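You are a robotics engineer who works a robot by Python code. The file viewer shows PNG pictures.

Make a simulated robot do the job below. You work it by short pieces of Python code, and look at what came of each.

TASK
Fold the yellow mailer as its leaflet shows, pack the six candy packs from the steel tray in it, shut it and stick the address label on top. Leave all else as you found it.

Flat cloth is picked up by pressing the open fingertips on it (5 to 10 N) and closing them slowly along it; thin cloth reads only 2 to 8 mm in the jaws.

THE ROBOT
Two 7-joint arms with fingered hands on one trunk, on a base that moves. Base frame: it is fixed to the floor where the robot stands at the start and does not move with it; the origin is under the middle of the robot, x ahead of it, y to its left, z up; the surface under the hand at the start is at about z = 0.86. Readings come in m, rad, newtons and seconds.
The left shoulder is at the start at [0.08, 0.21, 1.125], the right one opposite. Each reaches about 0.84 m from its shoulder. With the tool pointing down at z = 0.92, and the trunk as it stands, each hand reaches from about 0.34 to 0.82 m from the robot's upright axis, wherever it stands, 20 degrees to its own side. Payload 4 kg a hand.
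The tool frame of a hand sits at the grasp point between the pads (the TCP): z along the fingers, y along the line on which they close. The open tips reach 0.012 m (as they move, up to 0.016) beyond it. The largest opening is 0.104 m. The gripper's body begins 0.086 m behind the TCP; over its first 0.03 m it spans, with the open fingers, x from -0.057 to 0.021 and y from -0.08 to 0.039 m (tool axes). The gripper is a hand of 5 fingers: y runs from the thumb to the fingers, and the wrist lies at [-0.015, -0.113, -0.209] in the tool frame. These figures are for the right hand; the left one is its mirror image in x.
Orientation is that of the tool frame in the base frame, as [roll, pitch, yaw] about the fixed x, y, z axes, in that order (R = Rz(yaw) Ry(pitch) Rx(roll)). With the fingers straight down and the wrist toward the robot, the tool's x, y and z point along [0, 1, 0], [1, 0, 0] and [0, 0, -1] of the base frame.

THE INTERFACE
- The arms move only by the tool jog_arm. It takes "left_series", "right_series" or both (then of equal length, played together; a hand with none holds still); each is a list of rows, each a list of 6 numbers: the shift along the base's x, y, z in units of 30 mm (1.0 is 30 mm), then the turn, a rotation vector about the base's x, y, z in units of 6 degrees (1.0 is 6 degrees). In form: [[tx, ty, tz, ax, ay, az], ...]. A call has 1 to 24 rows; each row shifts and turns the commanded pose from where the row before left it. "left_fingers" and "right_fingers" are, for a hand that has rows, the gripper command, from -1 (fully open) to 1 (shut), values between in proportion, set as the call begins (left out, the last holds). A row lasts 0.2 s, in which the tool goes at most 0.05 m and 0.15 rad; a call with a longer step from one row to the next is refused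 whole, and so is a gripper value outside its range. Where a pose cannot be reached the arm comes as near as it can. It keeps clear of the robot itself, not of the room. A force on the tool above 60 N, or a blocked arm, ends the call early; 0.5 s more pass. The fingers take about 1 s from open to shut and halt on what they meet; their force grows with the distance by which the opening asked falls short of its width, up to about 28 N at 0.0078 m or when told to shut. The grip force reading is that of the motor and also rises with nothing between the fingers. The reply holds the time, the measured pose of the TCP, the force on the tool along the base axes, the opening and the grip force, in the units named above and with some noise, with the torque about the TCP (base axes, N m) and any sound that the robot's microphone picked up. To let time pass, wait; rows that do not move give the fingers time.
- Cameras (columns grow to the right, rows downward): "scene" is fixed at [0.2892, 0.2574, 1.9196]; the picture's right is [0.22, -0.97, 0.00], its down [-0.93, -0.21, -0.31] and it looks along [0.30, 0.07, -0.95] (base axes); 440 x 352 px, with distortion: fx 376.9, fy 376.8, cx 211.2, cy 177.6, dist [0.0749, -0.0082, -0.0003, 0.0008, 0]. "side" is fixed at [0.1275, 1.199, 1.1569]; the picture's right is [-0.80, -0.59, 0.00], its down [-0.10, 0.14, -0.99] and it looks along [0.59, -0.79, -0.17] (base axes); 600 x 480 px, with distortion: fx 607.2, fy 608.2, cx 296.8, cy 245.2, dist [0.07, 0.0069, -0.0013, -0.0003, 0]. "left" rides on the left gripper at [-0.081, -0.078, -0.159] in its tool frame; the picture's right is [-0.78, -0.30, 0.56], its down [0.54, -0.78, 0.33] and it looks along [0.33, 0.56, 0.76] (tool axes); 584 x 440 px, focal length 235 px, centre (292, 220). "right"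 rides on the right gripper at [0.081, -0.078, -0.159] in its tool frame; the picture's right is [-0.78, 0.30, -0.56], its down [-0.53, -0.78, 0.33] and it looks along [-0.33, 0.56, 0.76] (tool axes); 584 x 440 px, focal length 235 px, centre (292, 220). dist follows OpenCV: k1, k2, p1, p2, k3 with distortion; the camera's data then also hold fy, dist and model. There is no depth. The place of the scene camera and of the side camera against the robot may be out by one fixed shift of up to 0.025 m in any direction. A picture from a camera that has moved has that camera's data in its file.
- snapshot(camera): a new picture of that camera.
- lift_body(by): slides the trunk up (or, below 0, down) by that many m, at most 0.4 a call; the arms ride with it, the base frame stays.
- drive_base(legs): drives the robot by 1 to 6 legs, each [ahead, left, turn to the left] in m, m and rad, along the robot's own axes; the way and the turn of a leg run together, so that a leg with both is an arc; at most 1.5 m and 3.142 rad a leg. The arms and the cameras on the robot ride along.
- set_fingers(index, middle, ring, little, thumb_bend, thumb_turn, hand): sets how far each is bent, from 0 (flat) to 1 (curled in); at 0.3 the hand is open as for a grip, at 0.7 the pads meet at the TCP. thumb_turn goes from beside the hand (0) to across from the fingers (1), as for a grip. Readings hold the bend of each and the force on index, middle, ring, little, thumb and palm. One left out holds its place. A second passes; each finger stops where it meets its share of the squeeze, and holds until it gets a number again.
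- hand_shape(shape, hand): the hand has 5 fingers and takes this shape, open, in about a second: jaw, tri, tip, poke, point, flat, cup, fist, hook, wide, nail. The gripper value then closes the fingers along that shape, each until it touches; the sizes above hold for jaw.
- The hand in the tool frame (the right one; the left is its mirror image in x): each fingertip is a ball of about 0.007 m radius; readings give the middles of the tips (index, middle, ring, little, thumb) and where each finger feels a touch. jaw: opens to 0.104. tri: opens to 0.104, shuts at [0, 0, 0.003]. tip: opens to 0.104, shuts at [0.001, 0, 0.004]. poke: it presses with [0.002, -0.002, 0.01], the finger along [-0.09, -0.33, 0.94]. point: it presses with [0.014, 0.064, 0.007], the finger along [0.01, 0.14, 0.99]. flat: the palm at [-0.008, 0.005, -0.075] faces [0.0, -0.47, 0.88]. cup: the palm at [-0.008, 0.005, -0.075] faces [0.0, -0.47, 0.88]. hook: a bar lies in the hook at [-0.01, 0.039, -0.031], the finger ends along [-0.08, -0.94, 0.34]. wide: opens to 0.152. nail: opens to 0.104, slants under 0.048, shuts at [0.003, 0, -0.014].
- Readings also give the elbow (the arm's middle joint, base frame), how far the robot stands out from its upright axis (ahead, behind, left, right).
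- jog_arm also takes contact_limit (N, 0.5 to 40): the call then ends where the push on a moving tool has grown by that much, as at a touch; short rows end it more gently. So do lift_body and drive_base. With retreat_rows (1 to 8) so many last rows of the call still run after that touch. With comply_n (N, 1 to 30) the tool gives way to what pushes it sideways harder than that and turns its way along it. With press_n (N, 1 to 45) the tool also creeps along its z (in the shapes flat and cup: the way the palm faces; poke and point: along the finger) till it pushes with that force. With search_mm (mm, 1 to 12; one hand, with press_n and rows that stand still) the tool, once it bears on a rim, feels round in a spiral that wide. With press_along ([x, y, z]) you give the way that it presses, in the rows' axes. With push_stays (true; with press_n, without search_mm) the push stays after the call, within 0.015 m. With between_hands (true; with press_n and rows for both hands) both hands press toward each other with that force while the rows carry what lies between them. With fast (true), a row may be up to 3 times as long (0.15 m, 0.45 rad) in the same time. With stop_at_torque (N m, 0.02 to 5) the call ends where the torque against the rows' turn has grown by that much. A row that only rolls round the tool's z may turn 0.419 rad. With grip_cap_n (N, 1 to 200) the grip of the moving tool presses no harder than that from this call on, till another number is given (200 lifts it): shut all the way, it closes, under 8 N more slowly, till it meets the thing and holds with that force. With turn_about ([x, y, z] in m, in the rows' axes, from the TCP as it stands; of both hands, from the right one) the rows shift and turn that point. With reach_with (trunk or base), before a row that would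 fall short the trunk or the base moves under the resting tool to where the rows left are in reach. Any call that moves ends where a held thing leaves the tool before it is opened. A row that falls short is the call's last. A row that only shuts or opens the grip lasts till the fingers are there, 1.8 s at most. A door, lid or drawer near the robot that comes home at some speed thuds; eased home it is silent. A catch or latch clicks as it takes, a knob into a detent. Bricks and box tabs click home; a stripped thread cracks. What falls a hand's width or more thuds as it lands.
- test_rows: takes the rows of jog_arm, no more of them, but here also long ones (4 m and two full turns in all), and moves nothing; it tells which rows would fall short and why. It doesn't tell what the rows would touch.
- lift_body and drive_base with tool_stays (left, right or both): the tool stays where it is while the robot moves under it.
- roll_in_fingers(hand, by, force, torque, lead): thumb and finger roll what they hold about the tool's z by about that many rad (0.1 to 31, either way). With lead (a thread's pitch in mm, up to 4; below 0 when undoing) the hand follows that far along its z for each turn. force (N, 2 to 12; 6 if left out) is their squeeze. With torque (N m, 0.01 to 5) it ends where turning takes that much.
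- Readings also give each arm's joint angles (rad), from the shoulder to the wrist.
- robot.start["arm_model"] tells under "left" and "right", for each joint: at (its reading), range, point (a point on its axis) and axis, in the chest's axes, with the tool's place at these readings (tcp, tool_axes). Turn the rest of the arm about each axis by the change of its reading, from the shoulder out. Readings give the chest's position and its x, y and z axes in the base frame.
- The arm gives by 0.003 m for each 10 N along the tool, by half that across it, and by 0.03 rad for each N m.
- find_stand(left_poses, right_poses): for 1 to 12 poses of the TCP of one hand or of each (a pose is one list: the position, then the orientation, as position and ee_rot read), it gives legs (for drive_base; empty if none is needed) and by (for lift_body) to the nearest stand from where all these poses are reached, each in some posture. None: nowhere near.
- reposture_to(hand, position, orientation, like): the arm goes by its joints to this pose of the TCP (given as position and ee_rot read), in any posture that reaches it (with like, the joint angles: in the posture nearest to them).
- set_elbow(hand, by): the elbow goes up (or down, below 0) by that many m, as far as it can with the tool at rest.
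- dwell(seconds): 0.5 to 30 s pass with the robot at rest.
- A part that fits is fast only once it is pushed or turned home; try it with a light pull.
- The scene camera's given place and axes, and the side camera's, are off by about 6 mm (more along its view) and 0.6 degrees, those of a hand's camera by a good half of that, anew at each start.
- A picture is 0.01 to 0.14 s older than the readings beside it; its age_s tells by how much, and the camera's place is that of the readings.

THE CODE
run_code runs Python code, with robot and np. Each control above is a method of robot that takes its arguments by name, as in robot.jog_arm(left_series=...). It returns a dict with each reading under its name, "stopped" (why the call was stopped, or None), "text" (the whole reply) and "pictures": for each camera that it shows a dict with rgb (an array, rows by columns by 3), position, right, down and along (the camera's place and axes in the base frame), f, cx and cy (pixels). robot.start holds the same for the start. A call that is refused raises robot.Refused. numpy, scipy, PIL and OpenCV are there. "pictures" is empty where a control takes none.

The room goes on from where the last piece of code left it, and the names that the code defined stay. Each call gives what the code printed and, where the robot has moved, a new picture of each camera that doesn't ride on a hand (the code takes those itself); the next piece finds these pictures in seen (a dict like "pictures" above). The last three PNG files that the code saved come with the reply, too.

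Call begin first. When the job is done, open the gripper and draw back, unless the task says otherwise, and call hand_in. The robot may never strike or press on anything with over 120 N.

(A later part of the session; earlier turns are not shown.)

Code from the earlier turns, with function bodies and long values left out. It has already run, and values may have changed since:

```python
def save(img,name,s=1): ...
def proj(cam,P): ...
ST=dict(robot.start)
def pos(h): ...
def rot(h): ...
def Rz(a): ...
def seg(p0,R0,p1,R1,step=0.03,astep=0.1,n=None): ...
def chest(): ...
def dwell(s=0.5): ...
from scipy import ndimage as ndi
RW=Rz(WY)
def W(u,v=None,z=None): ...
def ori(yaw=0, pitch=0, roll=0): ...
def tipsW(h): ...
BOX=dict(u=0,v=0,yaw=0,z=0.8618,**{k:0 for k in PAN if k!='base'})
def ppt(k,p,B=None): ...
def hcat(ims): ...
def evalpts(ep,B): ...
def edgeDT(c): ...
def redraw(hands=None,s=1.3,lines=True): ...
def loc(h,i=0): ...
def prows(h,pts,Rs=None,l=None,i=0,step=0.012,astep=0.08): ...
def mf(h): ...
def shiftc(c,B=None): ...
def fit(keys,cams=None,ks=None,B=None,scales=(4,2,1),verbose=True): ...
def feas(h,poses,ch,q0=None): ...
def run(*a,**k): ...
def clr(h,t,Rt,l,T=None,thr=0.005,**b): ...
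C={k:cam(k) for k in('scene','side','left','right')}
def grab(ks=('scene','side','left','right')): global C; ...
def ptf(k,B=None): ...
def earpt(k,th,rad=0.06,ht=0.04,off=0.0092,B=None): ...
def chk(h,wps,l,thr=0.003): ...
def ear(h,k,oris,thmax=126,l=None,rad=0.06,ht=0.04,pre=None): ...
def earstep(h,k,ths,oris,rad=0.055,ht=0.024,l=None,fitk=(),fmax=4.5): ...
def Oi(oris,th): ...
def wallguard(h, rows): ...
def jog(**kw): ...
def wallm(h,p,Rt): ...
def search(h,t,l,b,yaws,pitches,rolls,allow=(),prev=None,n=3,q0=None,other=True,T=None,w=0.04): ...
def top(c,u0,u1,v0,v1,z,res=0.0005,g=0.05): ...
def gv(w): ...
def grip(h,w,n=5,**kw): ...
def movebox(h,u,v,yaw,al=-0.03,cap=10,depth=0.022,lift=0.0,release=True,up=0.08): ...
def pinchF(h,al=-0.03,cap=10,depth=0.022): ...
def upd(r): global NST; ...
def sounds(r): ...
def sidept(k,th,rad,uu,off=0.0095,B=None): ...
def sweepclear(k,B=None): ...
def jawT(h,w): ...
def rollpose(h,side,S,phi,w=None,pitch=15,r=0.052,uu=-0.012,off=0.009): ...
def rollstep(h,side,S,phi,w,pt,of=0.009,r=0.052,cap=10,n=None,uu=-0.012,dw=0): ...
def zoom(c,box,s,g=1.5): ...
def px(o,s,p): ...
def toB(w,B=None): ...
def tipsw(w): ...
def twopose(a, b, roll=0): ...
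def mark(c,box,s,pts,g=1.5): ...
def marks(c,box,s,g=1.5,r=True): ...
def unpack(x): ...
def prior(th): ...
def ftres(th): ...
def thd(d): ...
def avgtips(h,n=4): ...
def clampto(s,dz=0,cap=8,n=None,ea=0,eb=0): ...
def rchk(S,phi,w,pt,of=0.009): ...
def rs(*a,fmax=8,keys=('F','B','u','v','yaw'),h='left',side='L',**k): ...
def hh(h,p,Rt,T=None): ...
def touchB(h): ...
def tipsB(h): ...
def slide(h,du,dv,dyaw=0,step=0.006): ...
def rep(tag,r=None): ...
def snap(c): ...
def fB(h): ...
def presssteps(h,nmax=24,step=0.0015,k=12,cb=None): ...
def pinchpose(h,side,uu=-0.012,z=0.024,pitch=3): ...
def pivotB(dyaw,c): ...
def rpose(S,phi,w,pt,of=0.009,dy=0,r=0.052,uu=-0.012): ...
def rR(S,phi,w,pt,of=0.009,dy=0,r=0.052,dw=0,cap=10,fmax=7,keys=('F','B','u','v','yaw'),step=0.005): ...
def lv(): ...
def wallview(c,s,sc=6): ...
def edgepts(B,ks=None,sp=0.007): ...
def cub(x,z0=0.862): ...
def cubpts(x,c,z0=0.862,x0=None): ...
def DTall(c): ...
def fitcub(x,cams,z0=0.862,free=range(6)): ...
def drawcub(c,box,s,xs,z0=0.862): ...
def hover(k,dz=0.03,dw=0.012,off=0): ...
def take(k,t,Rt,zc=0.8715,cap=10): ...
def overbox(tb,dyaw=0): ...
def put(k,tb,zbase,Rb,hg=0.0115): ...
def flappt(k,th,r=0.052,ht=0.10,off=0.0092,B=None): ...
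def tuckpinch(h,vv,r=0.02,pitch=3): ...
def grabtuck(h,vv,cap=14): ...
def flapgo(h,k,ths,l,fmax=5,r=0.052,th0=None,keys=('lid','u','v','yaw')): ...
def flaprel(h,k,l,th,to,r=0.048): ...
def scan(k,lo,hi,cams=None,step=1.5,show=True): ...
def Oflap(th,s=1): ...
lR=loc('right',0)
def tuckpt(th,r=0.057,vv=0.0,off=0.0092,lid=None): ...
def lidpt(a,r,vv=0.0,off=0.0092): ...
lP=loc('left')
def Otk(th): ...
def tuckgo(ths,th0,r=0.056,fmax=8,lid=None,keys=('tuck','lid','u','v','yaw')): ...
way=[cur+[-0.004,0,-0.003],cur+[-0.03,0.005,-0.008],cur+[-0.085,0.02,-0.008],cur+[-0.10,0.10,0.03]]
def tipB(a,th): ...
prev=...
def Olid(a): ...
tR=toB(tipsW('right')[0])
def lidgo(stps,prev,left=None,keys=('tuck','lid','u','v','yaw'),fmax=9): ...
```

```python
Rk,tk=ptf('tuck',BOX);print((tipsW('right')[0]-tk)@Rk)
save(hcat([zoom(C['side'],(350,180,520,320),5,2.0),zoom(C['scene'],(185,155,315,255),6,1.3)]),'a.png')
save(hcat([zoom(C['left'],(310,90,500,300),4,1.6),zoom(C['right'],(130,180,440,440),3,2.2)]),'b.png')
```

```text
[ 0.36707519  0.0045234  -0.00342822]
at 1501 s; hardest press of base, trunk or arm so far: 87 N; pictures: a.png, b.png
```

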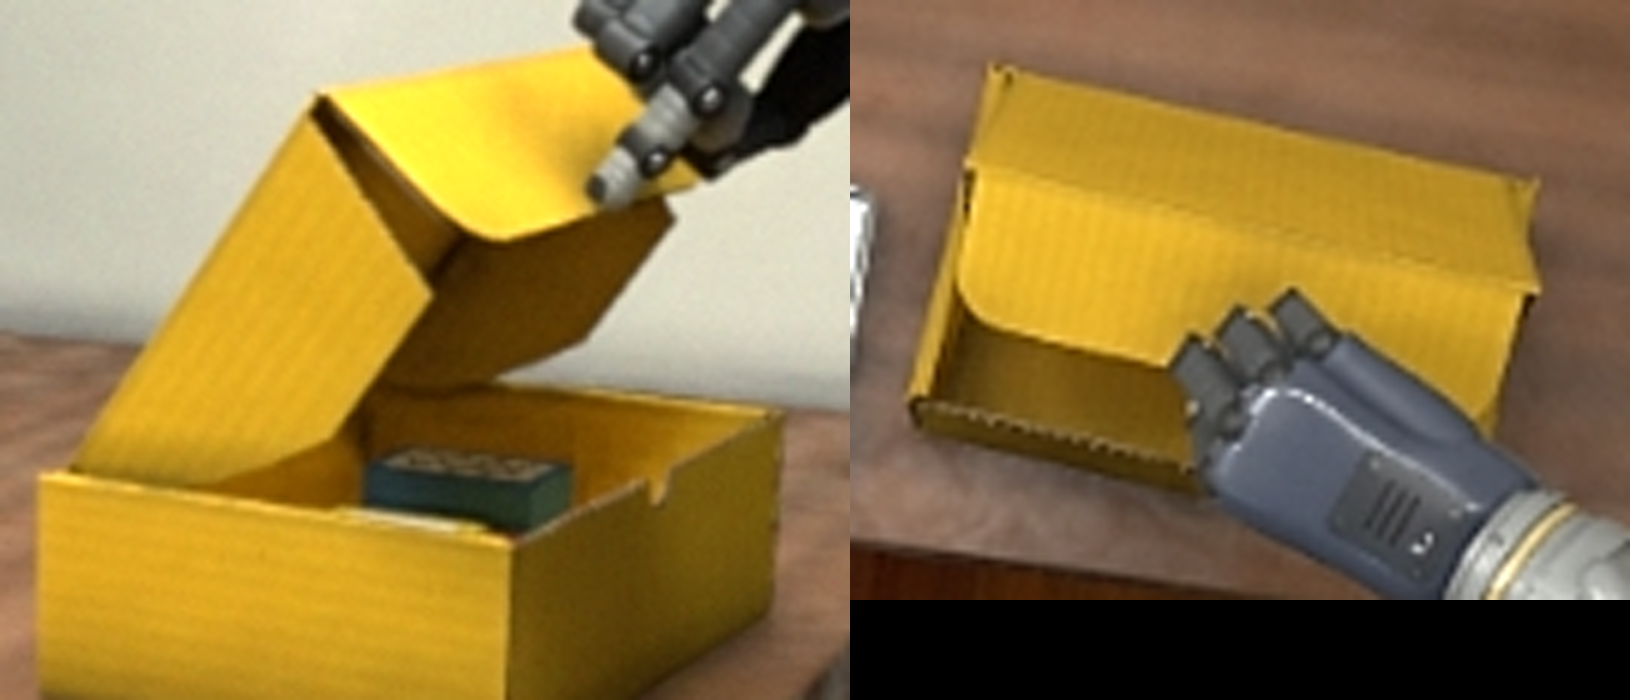

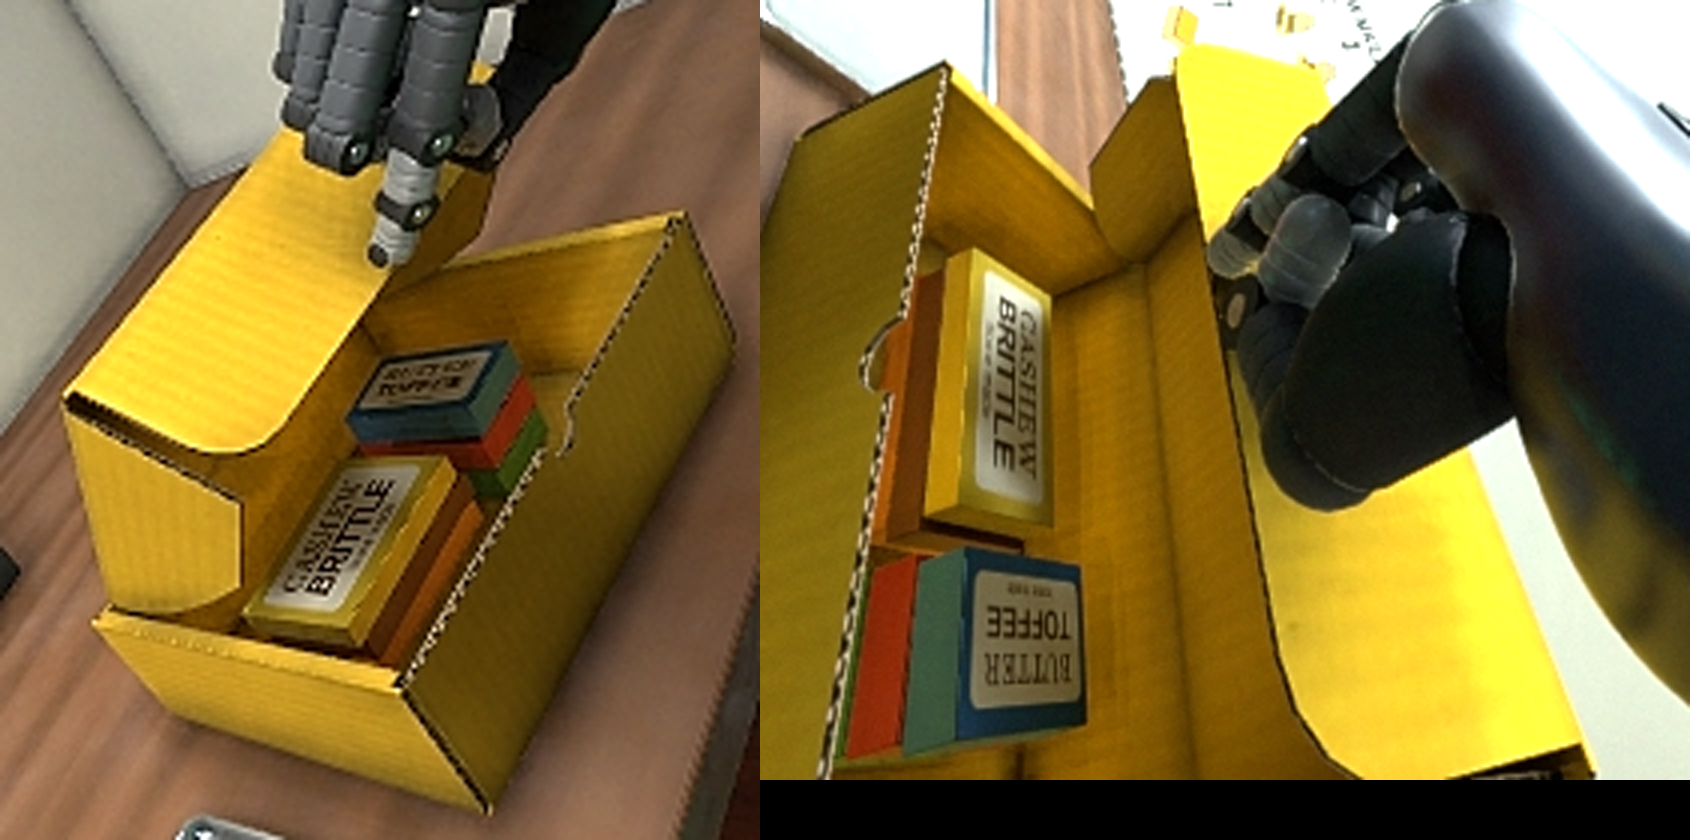

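```python
BOX['dL']=98;BOX['dR']=92
def Oleft(a): return ori(np.interp(a,[35,63],[-88,-80]),6,np.interp(a,[35,63],[-18,-8]))
rl=0.058
def leftf(a): return lidpt(a,rl,0.0,off=0.0088),Oleft(a)
t1=lidpt(35,rl,0,off=0.018)
way=[np.array([0.02,0.36,1.13]),t1+[0.02,0.04,0.11],t1+[0.008,0,0.03],t1];Rs=[ori(-65,15,-5),Oleft(35),Oleft(35),Oleft(35)]
print(ST['left_joint angles']);print(feas('left',[(t,Rt,lP) for t,Rt in zip(way,Rs)],chest()))
print([(clr('left',t,Rt,lP,thr=0.015),hh('left',W(t)-Rt@lP,Rt)) for t,Rt in zip(way,Rs)])
for a in (35,50,63,75,90):
    t,Rt=leftf(a);print(a,clr('left',t,Rt,lP,thr=0.015,lid=a))
rows=prows('left',way,Rs,lP,step=0.03,astep=0.1);print(len(rows),robot.test_rows(left_series=rows[:24])['text'][:300])
```

```text
[1.504, 1.658, -1.93, 2.234, -1.152, 0.077, 2.55]
[(np.float64(0.0), [1.0, 1.6, -1.6, 1.5, -0.9, 0.9, 2.3], [-0.29, 0.75, 1.28]), (np.float64(0.0), [0.0, 1.6, -1.6, 0.3, -0.8, 1.6, 2.0], [-0.14, 0.52, 1.28]), (np.float64(0.0), [-0.0, 1.4, -1.6, 0.3, -0.8, 1.4, 2.0], [-0.14, 0.5, 1.24]), (np.float64(0.0), [-0.0, 1.4, -1.6, 0.4, -0.8, 1.4, 1.9], [-0.15, 0.5, 1.22])]
[([], 0.177), ([], 0.121), ([], 0.115), ([(8, 'lid', 'indexD')], 0.11)]
35 [(-1, 'lid', 'indexD'), (12, 'lid', 'thumbD'), (15, 'lid', 'indexM')]
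50 [(-1, 'lid', 'indexD'), (13, 'lid', 'thumbD')]
63 [(-1, 'lid', 'indexD')]
75 [(-1, 'lid', 'indexD')]
90 [(-1, 'lid', 'indexD')]
17 every row is in reach
left fingertips at the last pose, as now bent (base frame): [[0.596, 0.245, 0.994], [0.624, 0.324, 1.035], [0.639, 0.33, 1.034], [0.652, 0.331, 1.035], [0.595, 0.279, 1.018]]
at 1501 s; hardest press of base, trunk or arm so far: 87 N; pictures: scene, side
```

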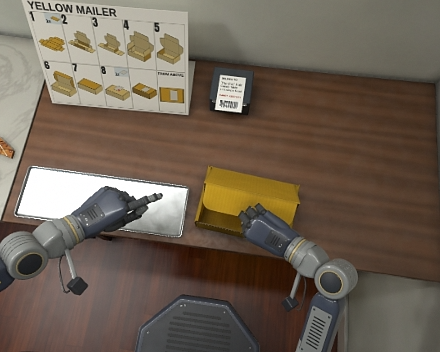

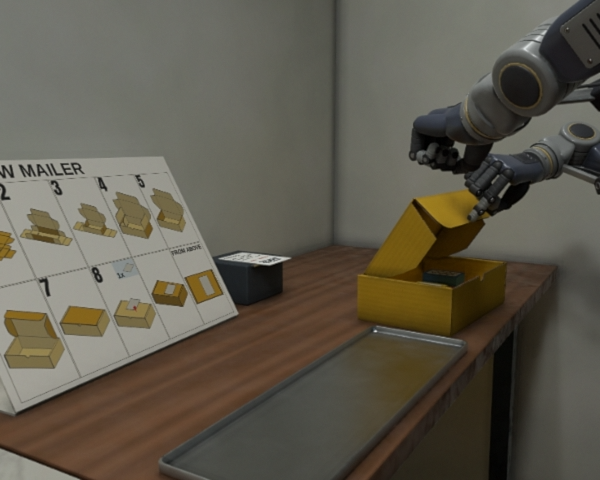

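```python
run('left',prows('left',way[:3],Rs[:3],lP,step=0.03,astep=0.1));run('left',prows('left',way[3:],Rs[3:],lP,step=0.008))
dwell(0.5);print(fB('left'),fB('right'));grab();fit(['tuck','lid','u','v','yaw'])
lidgo([(37,94,0.059),(42,94,0.054),(47,96,0.049)],(35,94,0.062),left=leftf);redraw()
Rk,tk=ptf('tuck',BOX);print((tipsW('right')[0]-tk)@Rk);Rk,tk=ptf('lid',BOX);print((tipsW('left')[0]-tk)@Rk)
```

```text
[ 0.  -0.6 -0.1] [-1.1  0.   1.6]
{'tuck': 95.5, 'lid': 33.4, 'u': -0.0206, 'v': 0.1817, 'yaw': -5.3} med px 0.57
(37, 94, 0.059) [-0.4 -1.   1.3] left [ 0.4 -0.2  0.7] {'tuck': 91.0, 'lid': 33.2, 'u': -0.0195, 'v': 0.1828, 'yaw': -5.3} med px 0.67
(42, 94, 0.054) [-1.4  0.5  0.9] left [1.3 0.7 2. ] {'tuck': 95.6, 'lid': 36.6, 'u': -0.0203, 'v': 0.1812, 'yaw': -5.3} med px 0.59
(47, 96, 0.049) [-2.5 -0.   0.4] left [3.5 1.2 2.8] {'tuck': 97.0, 'lid': 45.6, 'u': -0.0202, 'v': 0.1818, 'yaw': -5.0} med px 0.66
[ 0.35585916  0.00553557 -0.00925319]
[ 0.21115544  0.00104737 -0.0077569 ]
at 1511 s; hardest press of base, trunk or arm so far: 87 N; pictures: scene, side, a.png, b.png
```

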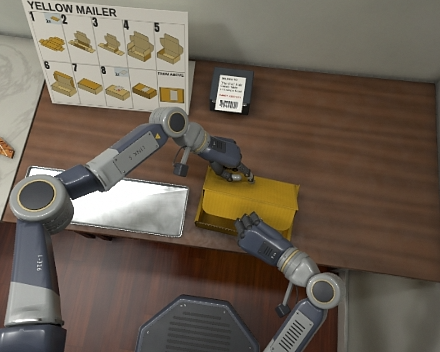

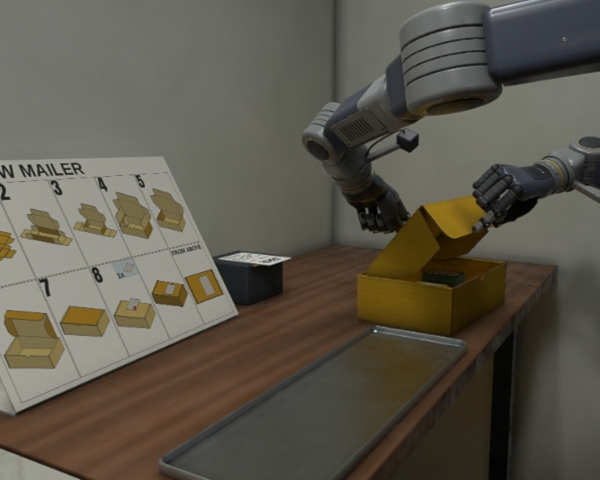

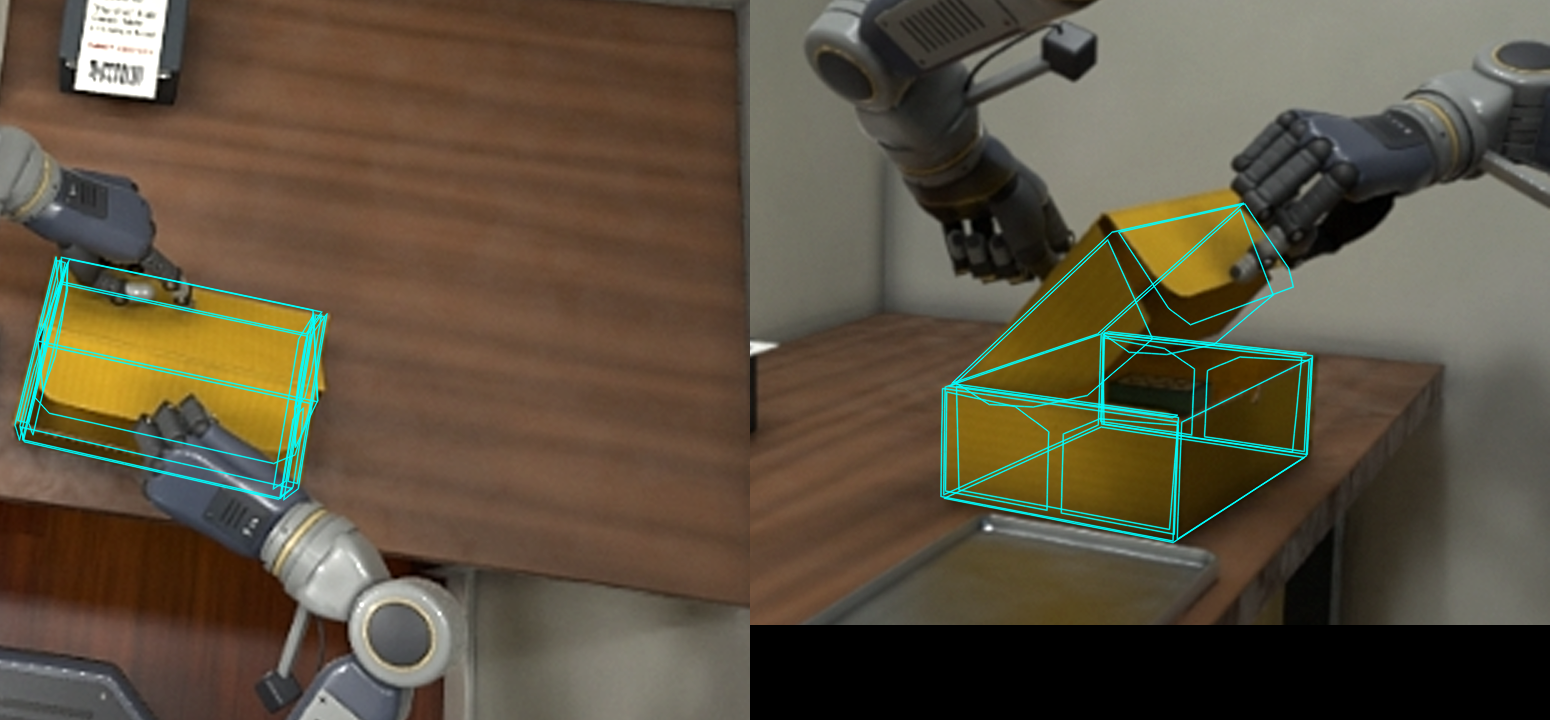

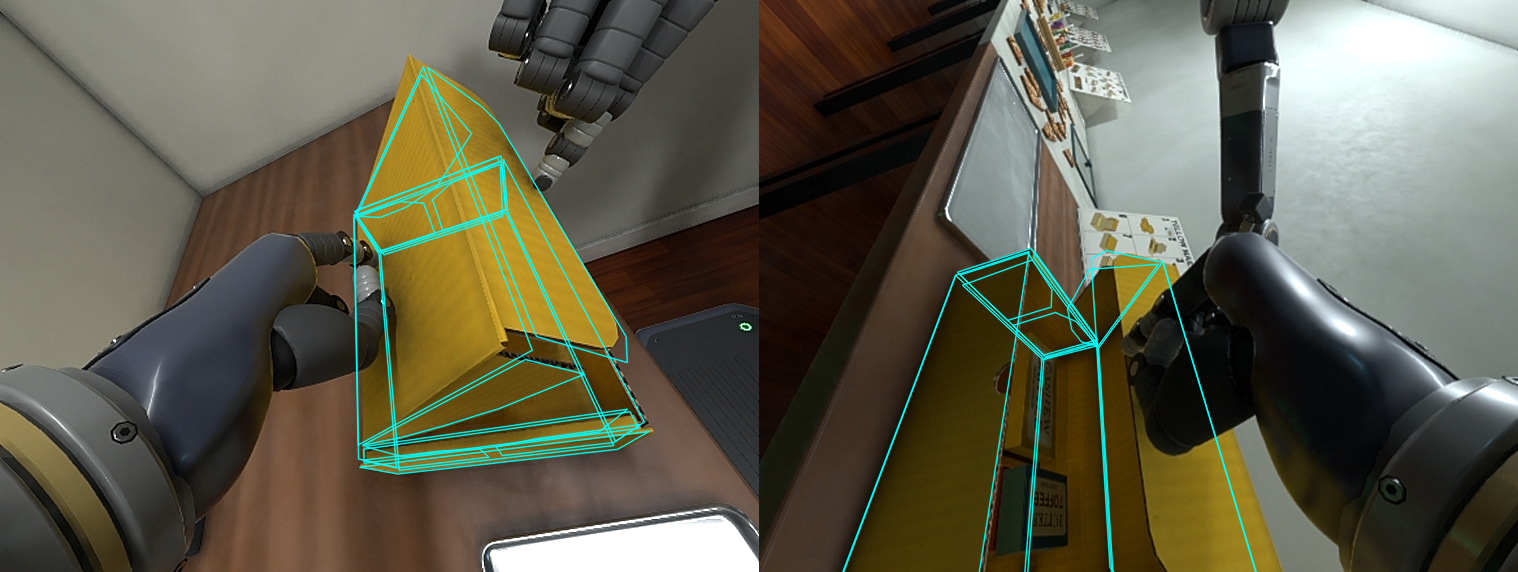

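```python
def scan2(a0,th0,da=12,dth=14,cams=None,show=True):
    cams=[shiftc(c) for c in (cams or C.values())];D=[edgeDT(c) for c in cams];ep=edgepts(BOX,['lid','tuck'],0.006);best=None
    for a in np.arange(a0-da,a0+da/2+0.1,1.5):
        for th in np.arange(th0-dth,th0+dth+0.1,3):
            P=W(evalpts(ep,dict(BOX,lid=a,tuck=th)));cost=0
            for c,d in zip(cams,D):
                uv=(proj(c,P)+0.5)*2-0.5;cost+=np.mean(np.minimum(ndi.map_coordinates(d,[uv[:,1],uv[:,0]],order=1,mode='constant',cval=9),5.0))
            if best is None or cost<best[0]: best=(cost,a,th)
    BOX['lid'],BOX['tuck']=float(best[1]),float(best[2])
    if show: print('scan2',np.round(best,1),end=' ')
def offs():
    Rk,tk=ptf('tuck',BOX);a=(tipsW('right')[0]-tk)@Rk-[0.305,0,0];Rk,tk=ptf('lid',BOX);b=(tipsW('left')[0]-tk)@Rk-[0.152,0,0]
    print(' R on tuck',np.round(a*1000,1),' L on lid',np.round(b*1000,1),'tuck tip',tipB(BOX['lid'],BOX['tuck']))
scan2(45,97);fit(['tuck','lid','u','v','yaw']);offs();redraw();print(loc('left'),lP,loc('right'),lR,ST['left_finger forces'],touchB('left'))
```

```text
scan2 [ 5.8 39.  98. ] {'tuck': 96.8, 'lid': 39.7, 'u': -0.0208, 'v': 0.1818, 'yaw': -5.3} med px 0.59
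 R on tuck [67.2  5.3 -4.4]  L on lid [59.5  1.3 -2. ] tuck tip [-67.5 143.6]
[-0.0144  0.0629  0.0006] [-0.014   0.0635 -0.0003] [0.0019 0.0033 0.0042] [ 0.0027 -0.0016  0.0022] [4.4, 0.1, 0.1, 0.0, 0.1, 0.0] [[0.0395, -0.0025, 0.1194], None, None, None, None]
at 1511 s; hardest press of base, trunk or arm so far: 87 N; pictures: a.png, b.png
```

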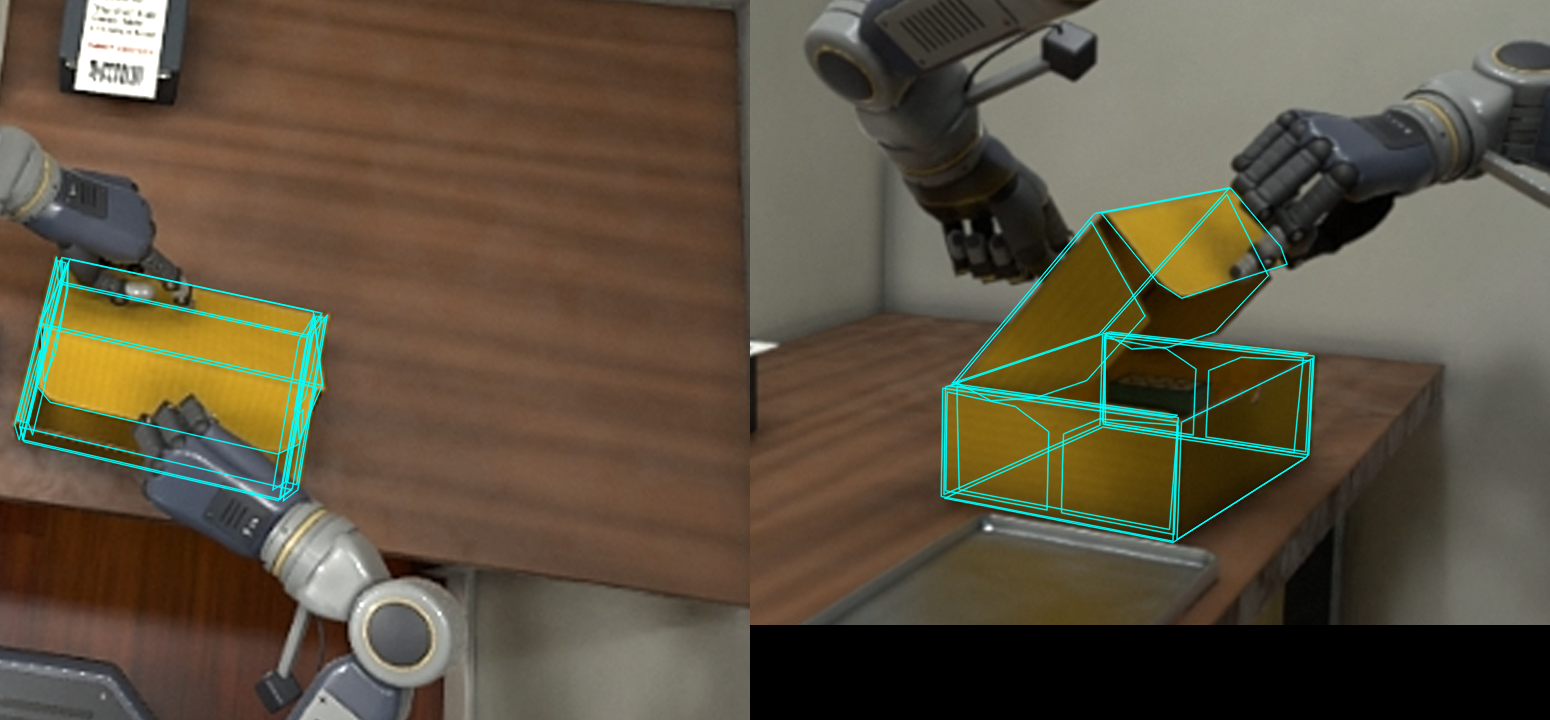

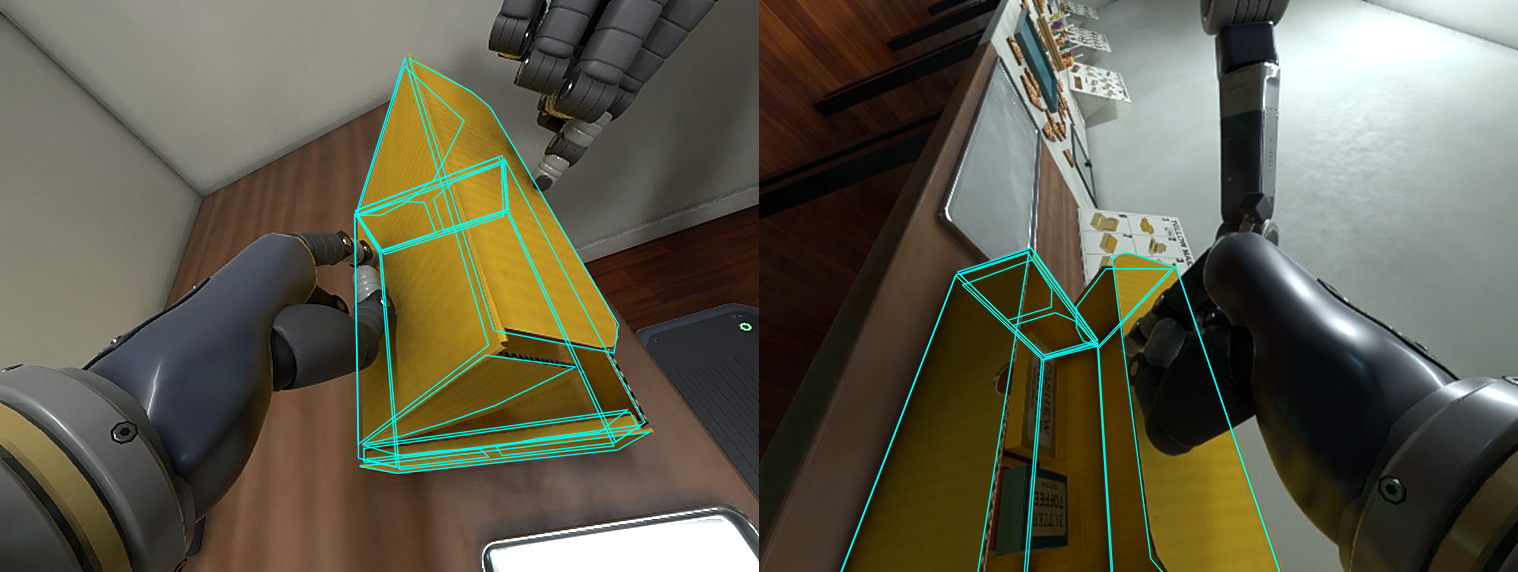

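```python
offR=0.005;offL=0.002
def leftf(a): return lidpt(a,rl,0.0,off=offL),Oleft(a)
def lidgo(stps,prev,left=None,keys=('tuck','lid','u','v','yaw'),fmax=9):
    for s in stps:
        sub=[np.array(prev)+(np.array(s)-prev)*k for k in (1/3,2/3,1)];prev=np.array(s)
        rr=[];ll=[];pR,RR=pos('right'),rot('right');pL,RL=pos('left'),rot('left')
        for a,th,r in sub:
            Rt=Olid(a+4);p=W(tuckpt(th,r,lid=a,off=offR))-Rt@lR;n=max(2,int(np.ceil(np.linalg.norm(p-pR)/0.004)));rr+=seg(pR,RR,p,Rt,n=n);pR,RR=p,Rt
            if left is not None:
                t,Rl=left(a);p=W(t)-Rl@lP;ll+=seg(pL,RL,p,Rl,n=n);pL,RL=p,Rl
        kw=dict(right_series=rr)
        if ll: kw['left_series']=ll
        t=robot.test_rows(**kw)['text']
        if 'fall short' in t: print(t);return False
        r_=jog(**kw);sounds(r_);dwell(0.5);F=fB('right');FL=fB('left')
        grab();print(s,F,'left',FL,end=' ');scan2(s[0],s[1],da=9,dth=9,show=False);fit(list(keys),scales=(3,2,1));offs()
        if max(np.linalg.norm(F),np.linalg.norm(FL)-4)>fmax or r_['stopped']: print('force high',r_['stopped']);return False
    return True
lR=np.array([0.002,0.003,0.004])
lidgo([(46,96,0.053)],(40,96,0.066),left=leftf);redraw()
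```

```text
(46, 96, 0.053) [-3.  -0.1  0.8] left [3.1 1.7 5. ] {'tuck': 94.4, 'lid': 46.5, 'u': -0.0208, 'v': 0.1821, 'yaw': -5.0} med px 0.56
 R on tuck [52.3  0.1 -3.5]  L on lid [57.7 -0.8 -4.6] tuck tip [-76.8 127.6]
at 1513 s; hardest press of base, trunk or arm so far: 87 N; pictures: scene, side, a.png, b.png
```

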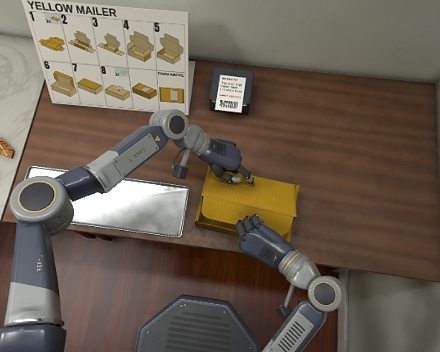

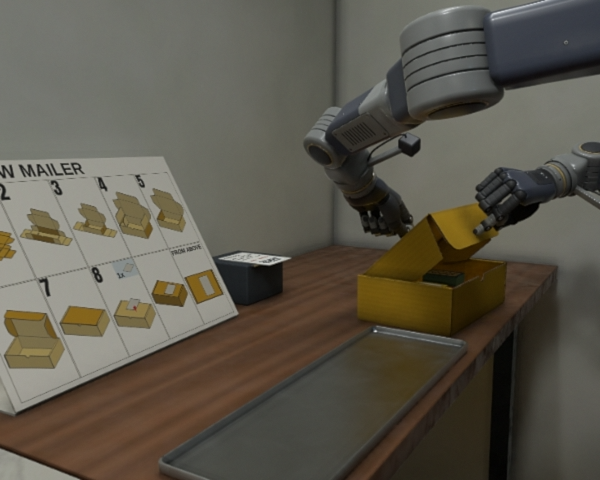

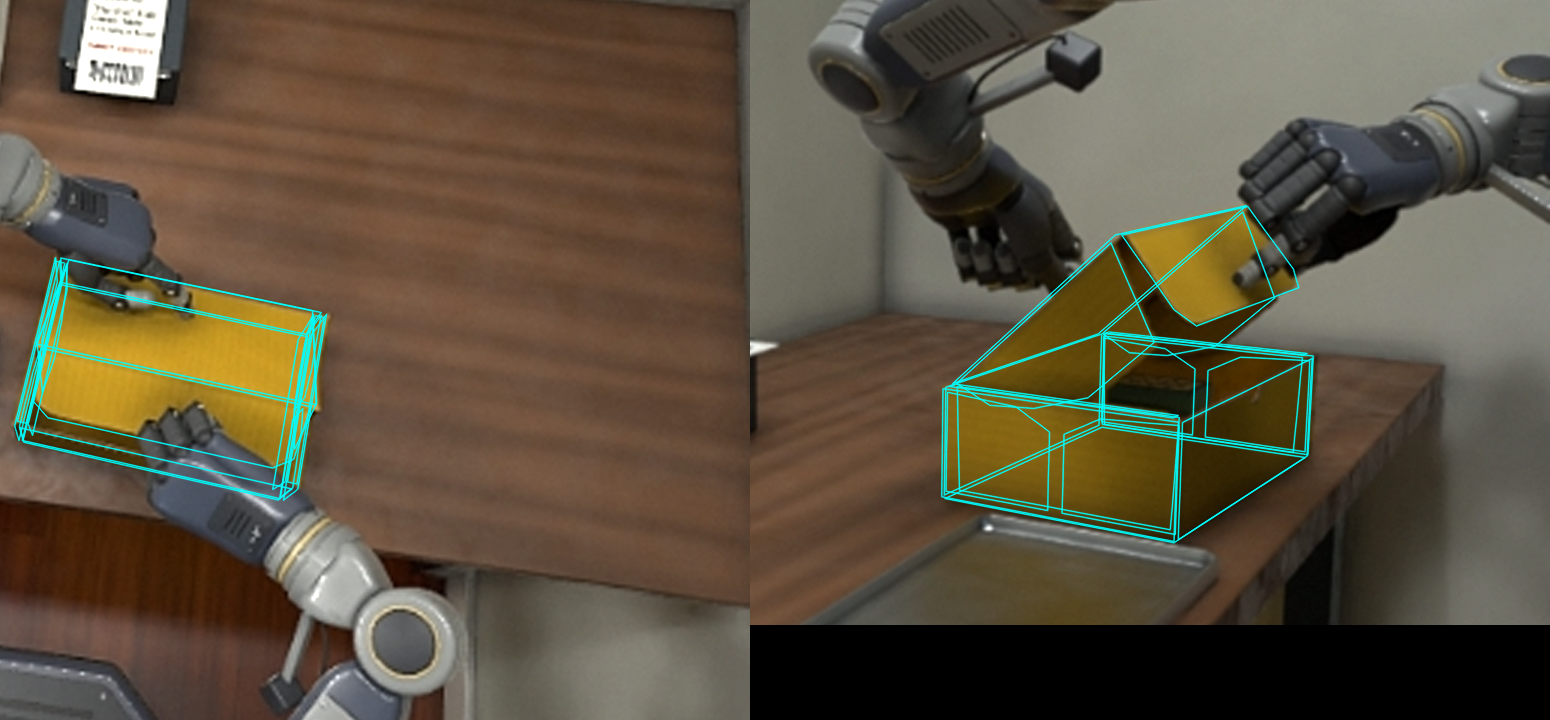

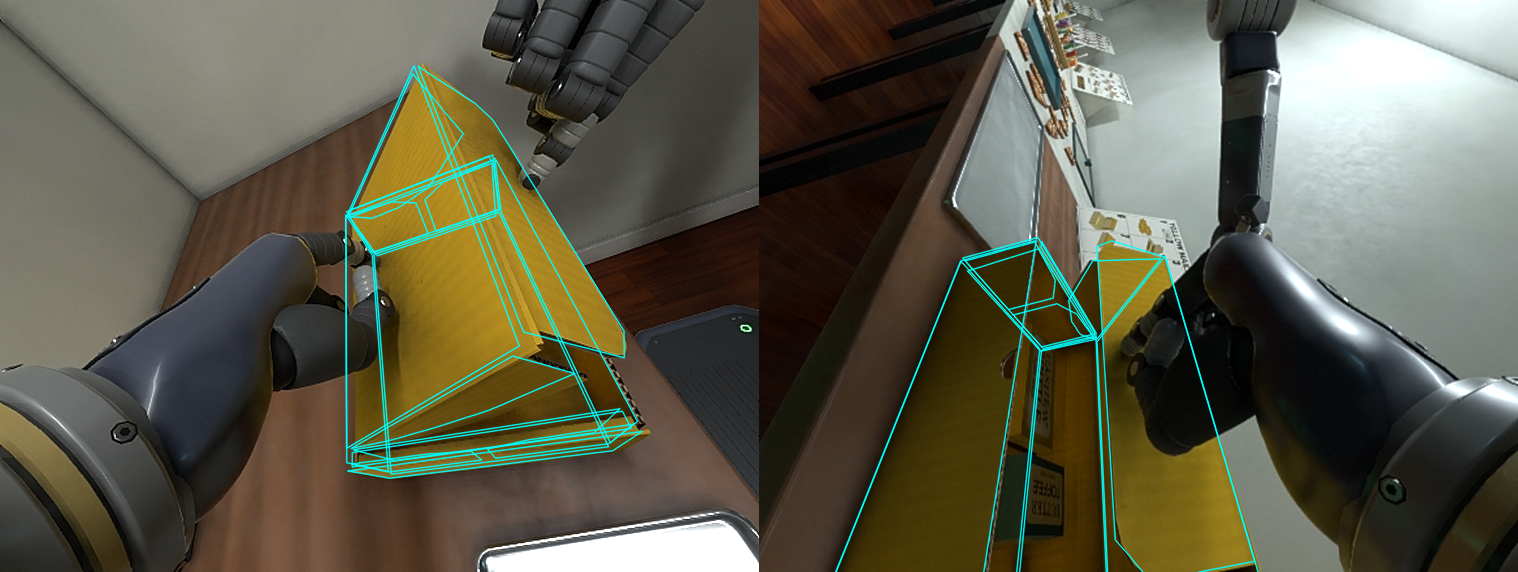

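```python
offR=0.004;offL=0.003
lidgo([(53,100,0.050),(58,105,0.048),(61,105,0.047)],(46,96,0.053),left=leftf)
save(hcat([zoom(C['side'],(350,190,520,330),5,2.0),zoom(C['scene'],(185,155,315,255),6,1.3)]),'a.png')
save(hcat([zoom(C['left'],(240,60,540,390),2.5,1.5),zoom(C['right'],(100,150,440,440),2.8,2.4)]),'b.png')
```

```text
(53, 100, 0.05) [-3.2 -0.9 -0.2] left [ 4.1 -0.3  3.9] {'tuck': 100.5, 'lid': 53.8, 'u': -0.0198, 'v': 0.1817, 'yaw': -5.1} med px 0.57
 R on tuck [49.7 -0.5 -4.9]  L on lid [58.2 -0.1 -2.1] tuck tip [-75.9 103.7]
(58, 105, 0.048) [-3.6 -0.5  0.7] left [ 3.5 -1.2  3.8] {'tuck': 115.2, 'lid': 59.2, 'u': -0.0203, 'v': 0.1829, 'yaw': -4.9} med px 0.57
 R on tuck [ 40.2  -0.5 -12.9]  L on lid [58.2  0.1 -4.3] tuck tip [-60.9  84.5]
(61, 105, 0.047) [-3.9  1.2  0.4] left [ 2.7 -2.2  3.5] {'tuck': 111.6, 'lid': 67.2, 'u': -0.02, 'v': 0.1815, 'yaw': -5.0} med px 0.47
 R on tuck [30.4 -0.8 -7.4]  L on lid [56.9  2.  -8.1] tuck tip [-65.2  65.1]
at 1520 s; hardest press of base, trunk or arm so far: 87 N; pictures: scene, side, a.png, b.png
```

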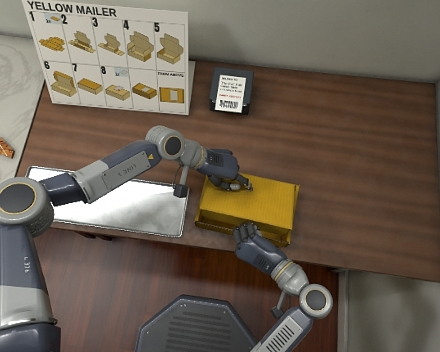

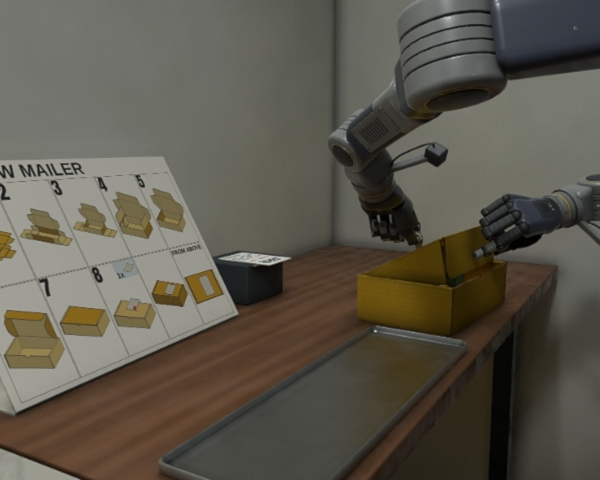

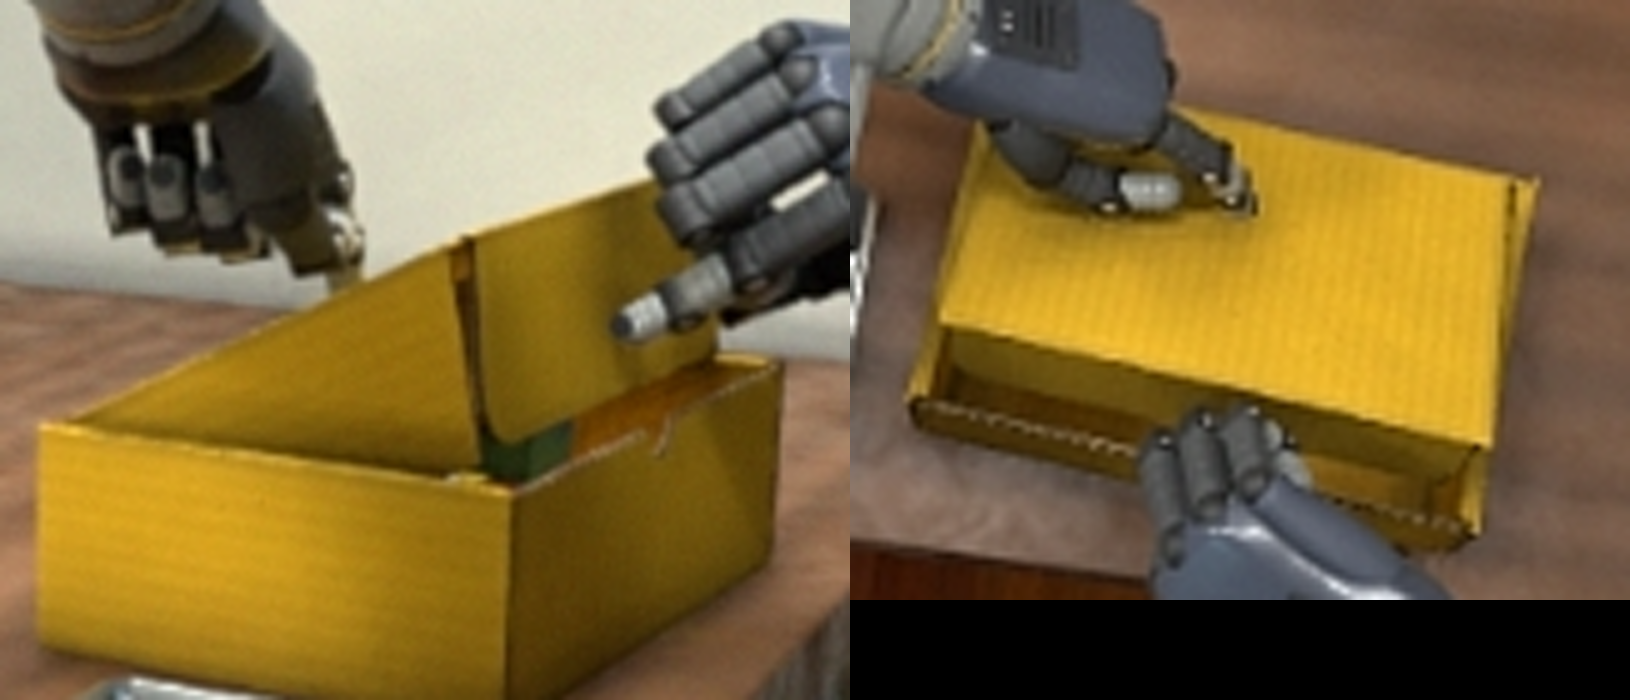

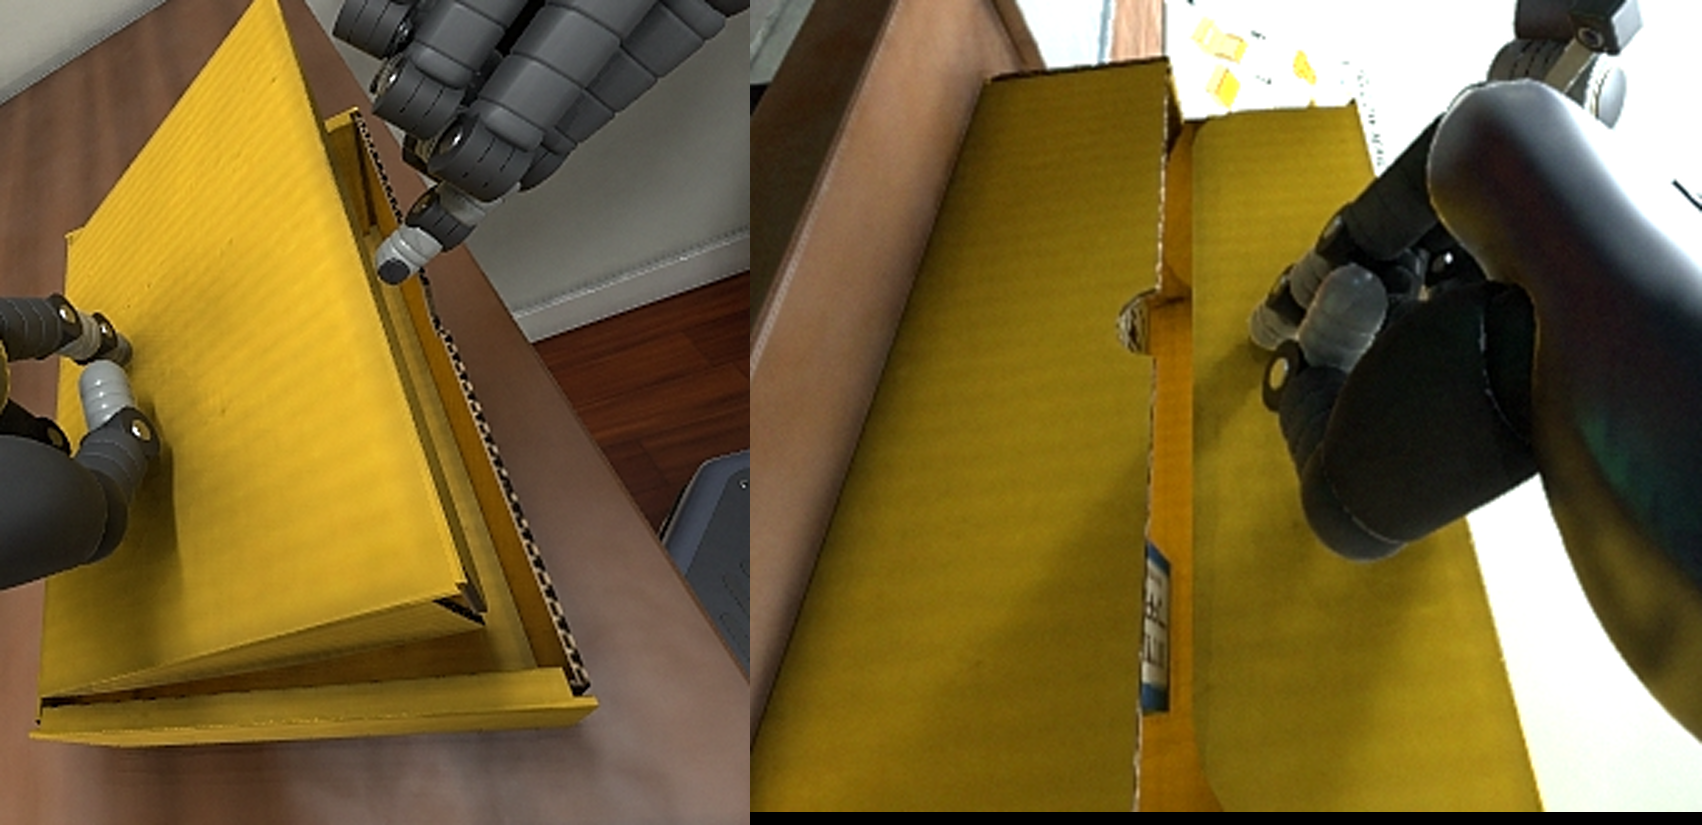

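```python
print(tipsB('right')[0],tipsB('left')[0])
def both(dR,a1,n=8):
    tR=tipsW('right')[0];pR=pos('right');rr=seg(pR,rot('right'),pR+RW@Rz(BOX['yaw'])@np.array(dR),rot('right'),n=n)
    t,Rl=leftf(a1);ll=seg(pos('left'),rot('left'),W(t)-Rl@lP,Rl,n=n)
    r_=jog(right_series=rr,left_series=ll);sounds(r_);dwell(0.5);print(fB('right'),fB('left'),tipsB('right')[0],tipsB('left')[0],r_['stopped'])
def look3():
    grab();save(hcat([zoom(C['side'],(350,190,520,340),5,2.0),zoom(C['scene'],(185,155,315,255),6,1.3)]),'a.png')
    save(hcat([zoom(C['left'],(240,60,540,390),2.5,1.5),zoom(C['right'],(100,150,440,440),2.8,2.4)]),'b.png')
both([-0.006,0,-0.014],68);look3()
```

```text
[-0.0717, -0.0008, 0.1039] [0.0303, 0.002, 0.1058]
[-3.  -0.6 -0.9] [ 2.  -0.1  4.9] [-0.0757, 0.0012, 0.0898] [0.0273, 0.0022, 0.1005] None
at 1523 s; hardest press of base, trunk or arm so far: 87 N; pictures: scene, side, a.png, b.png
```

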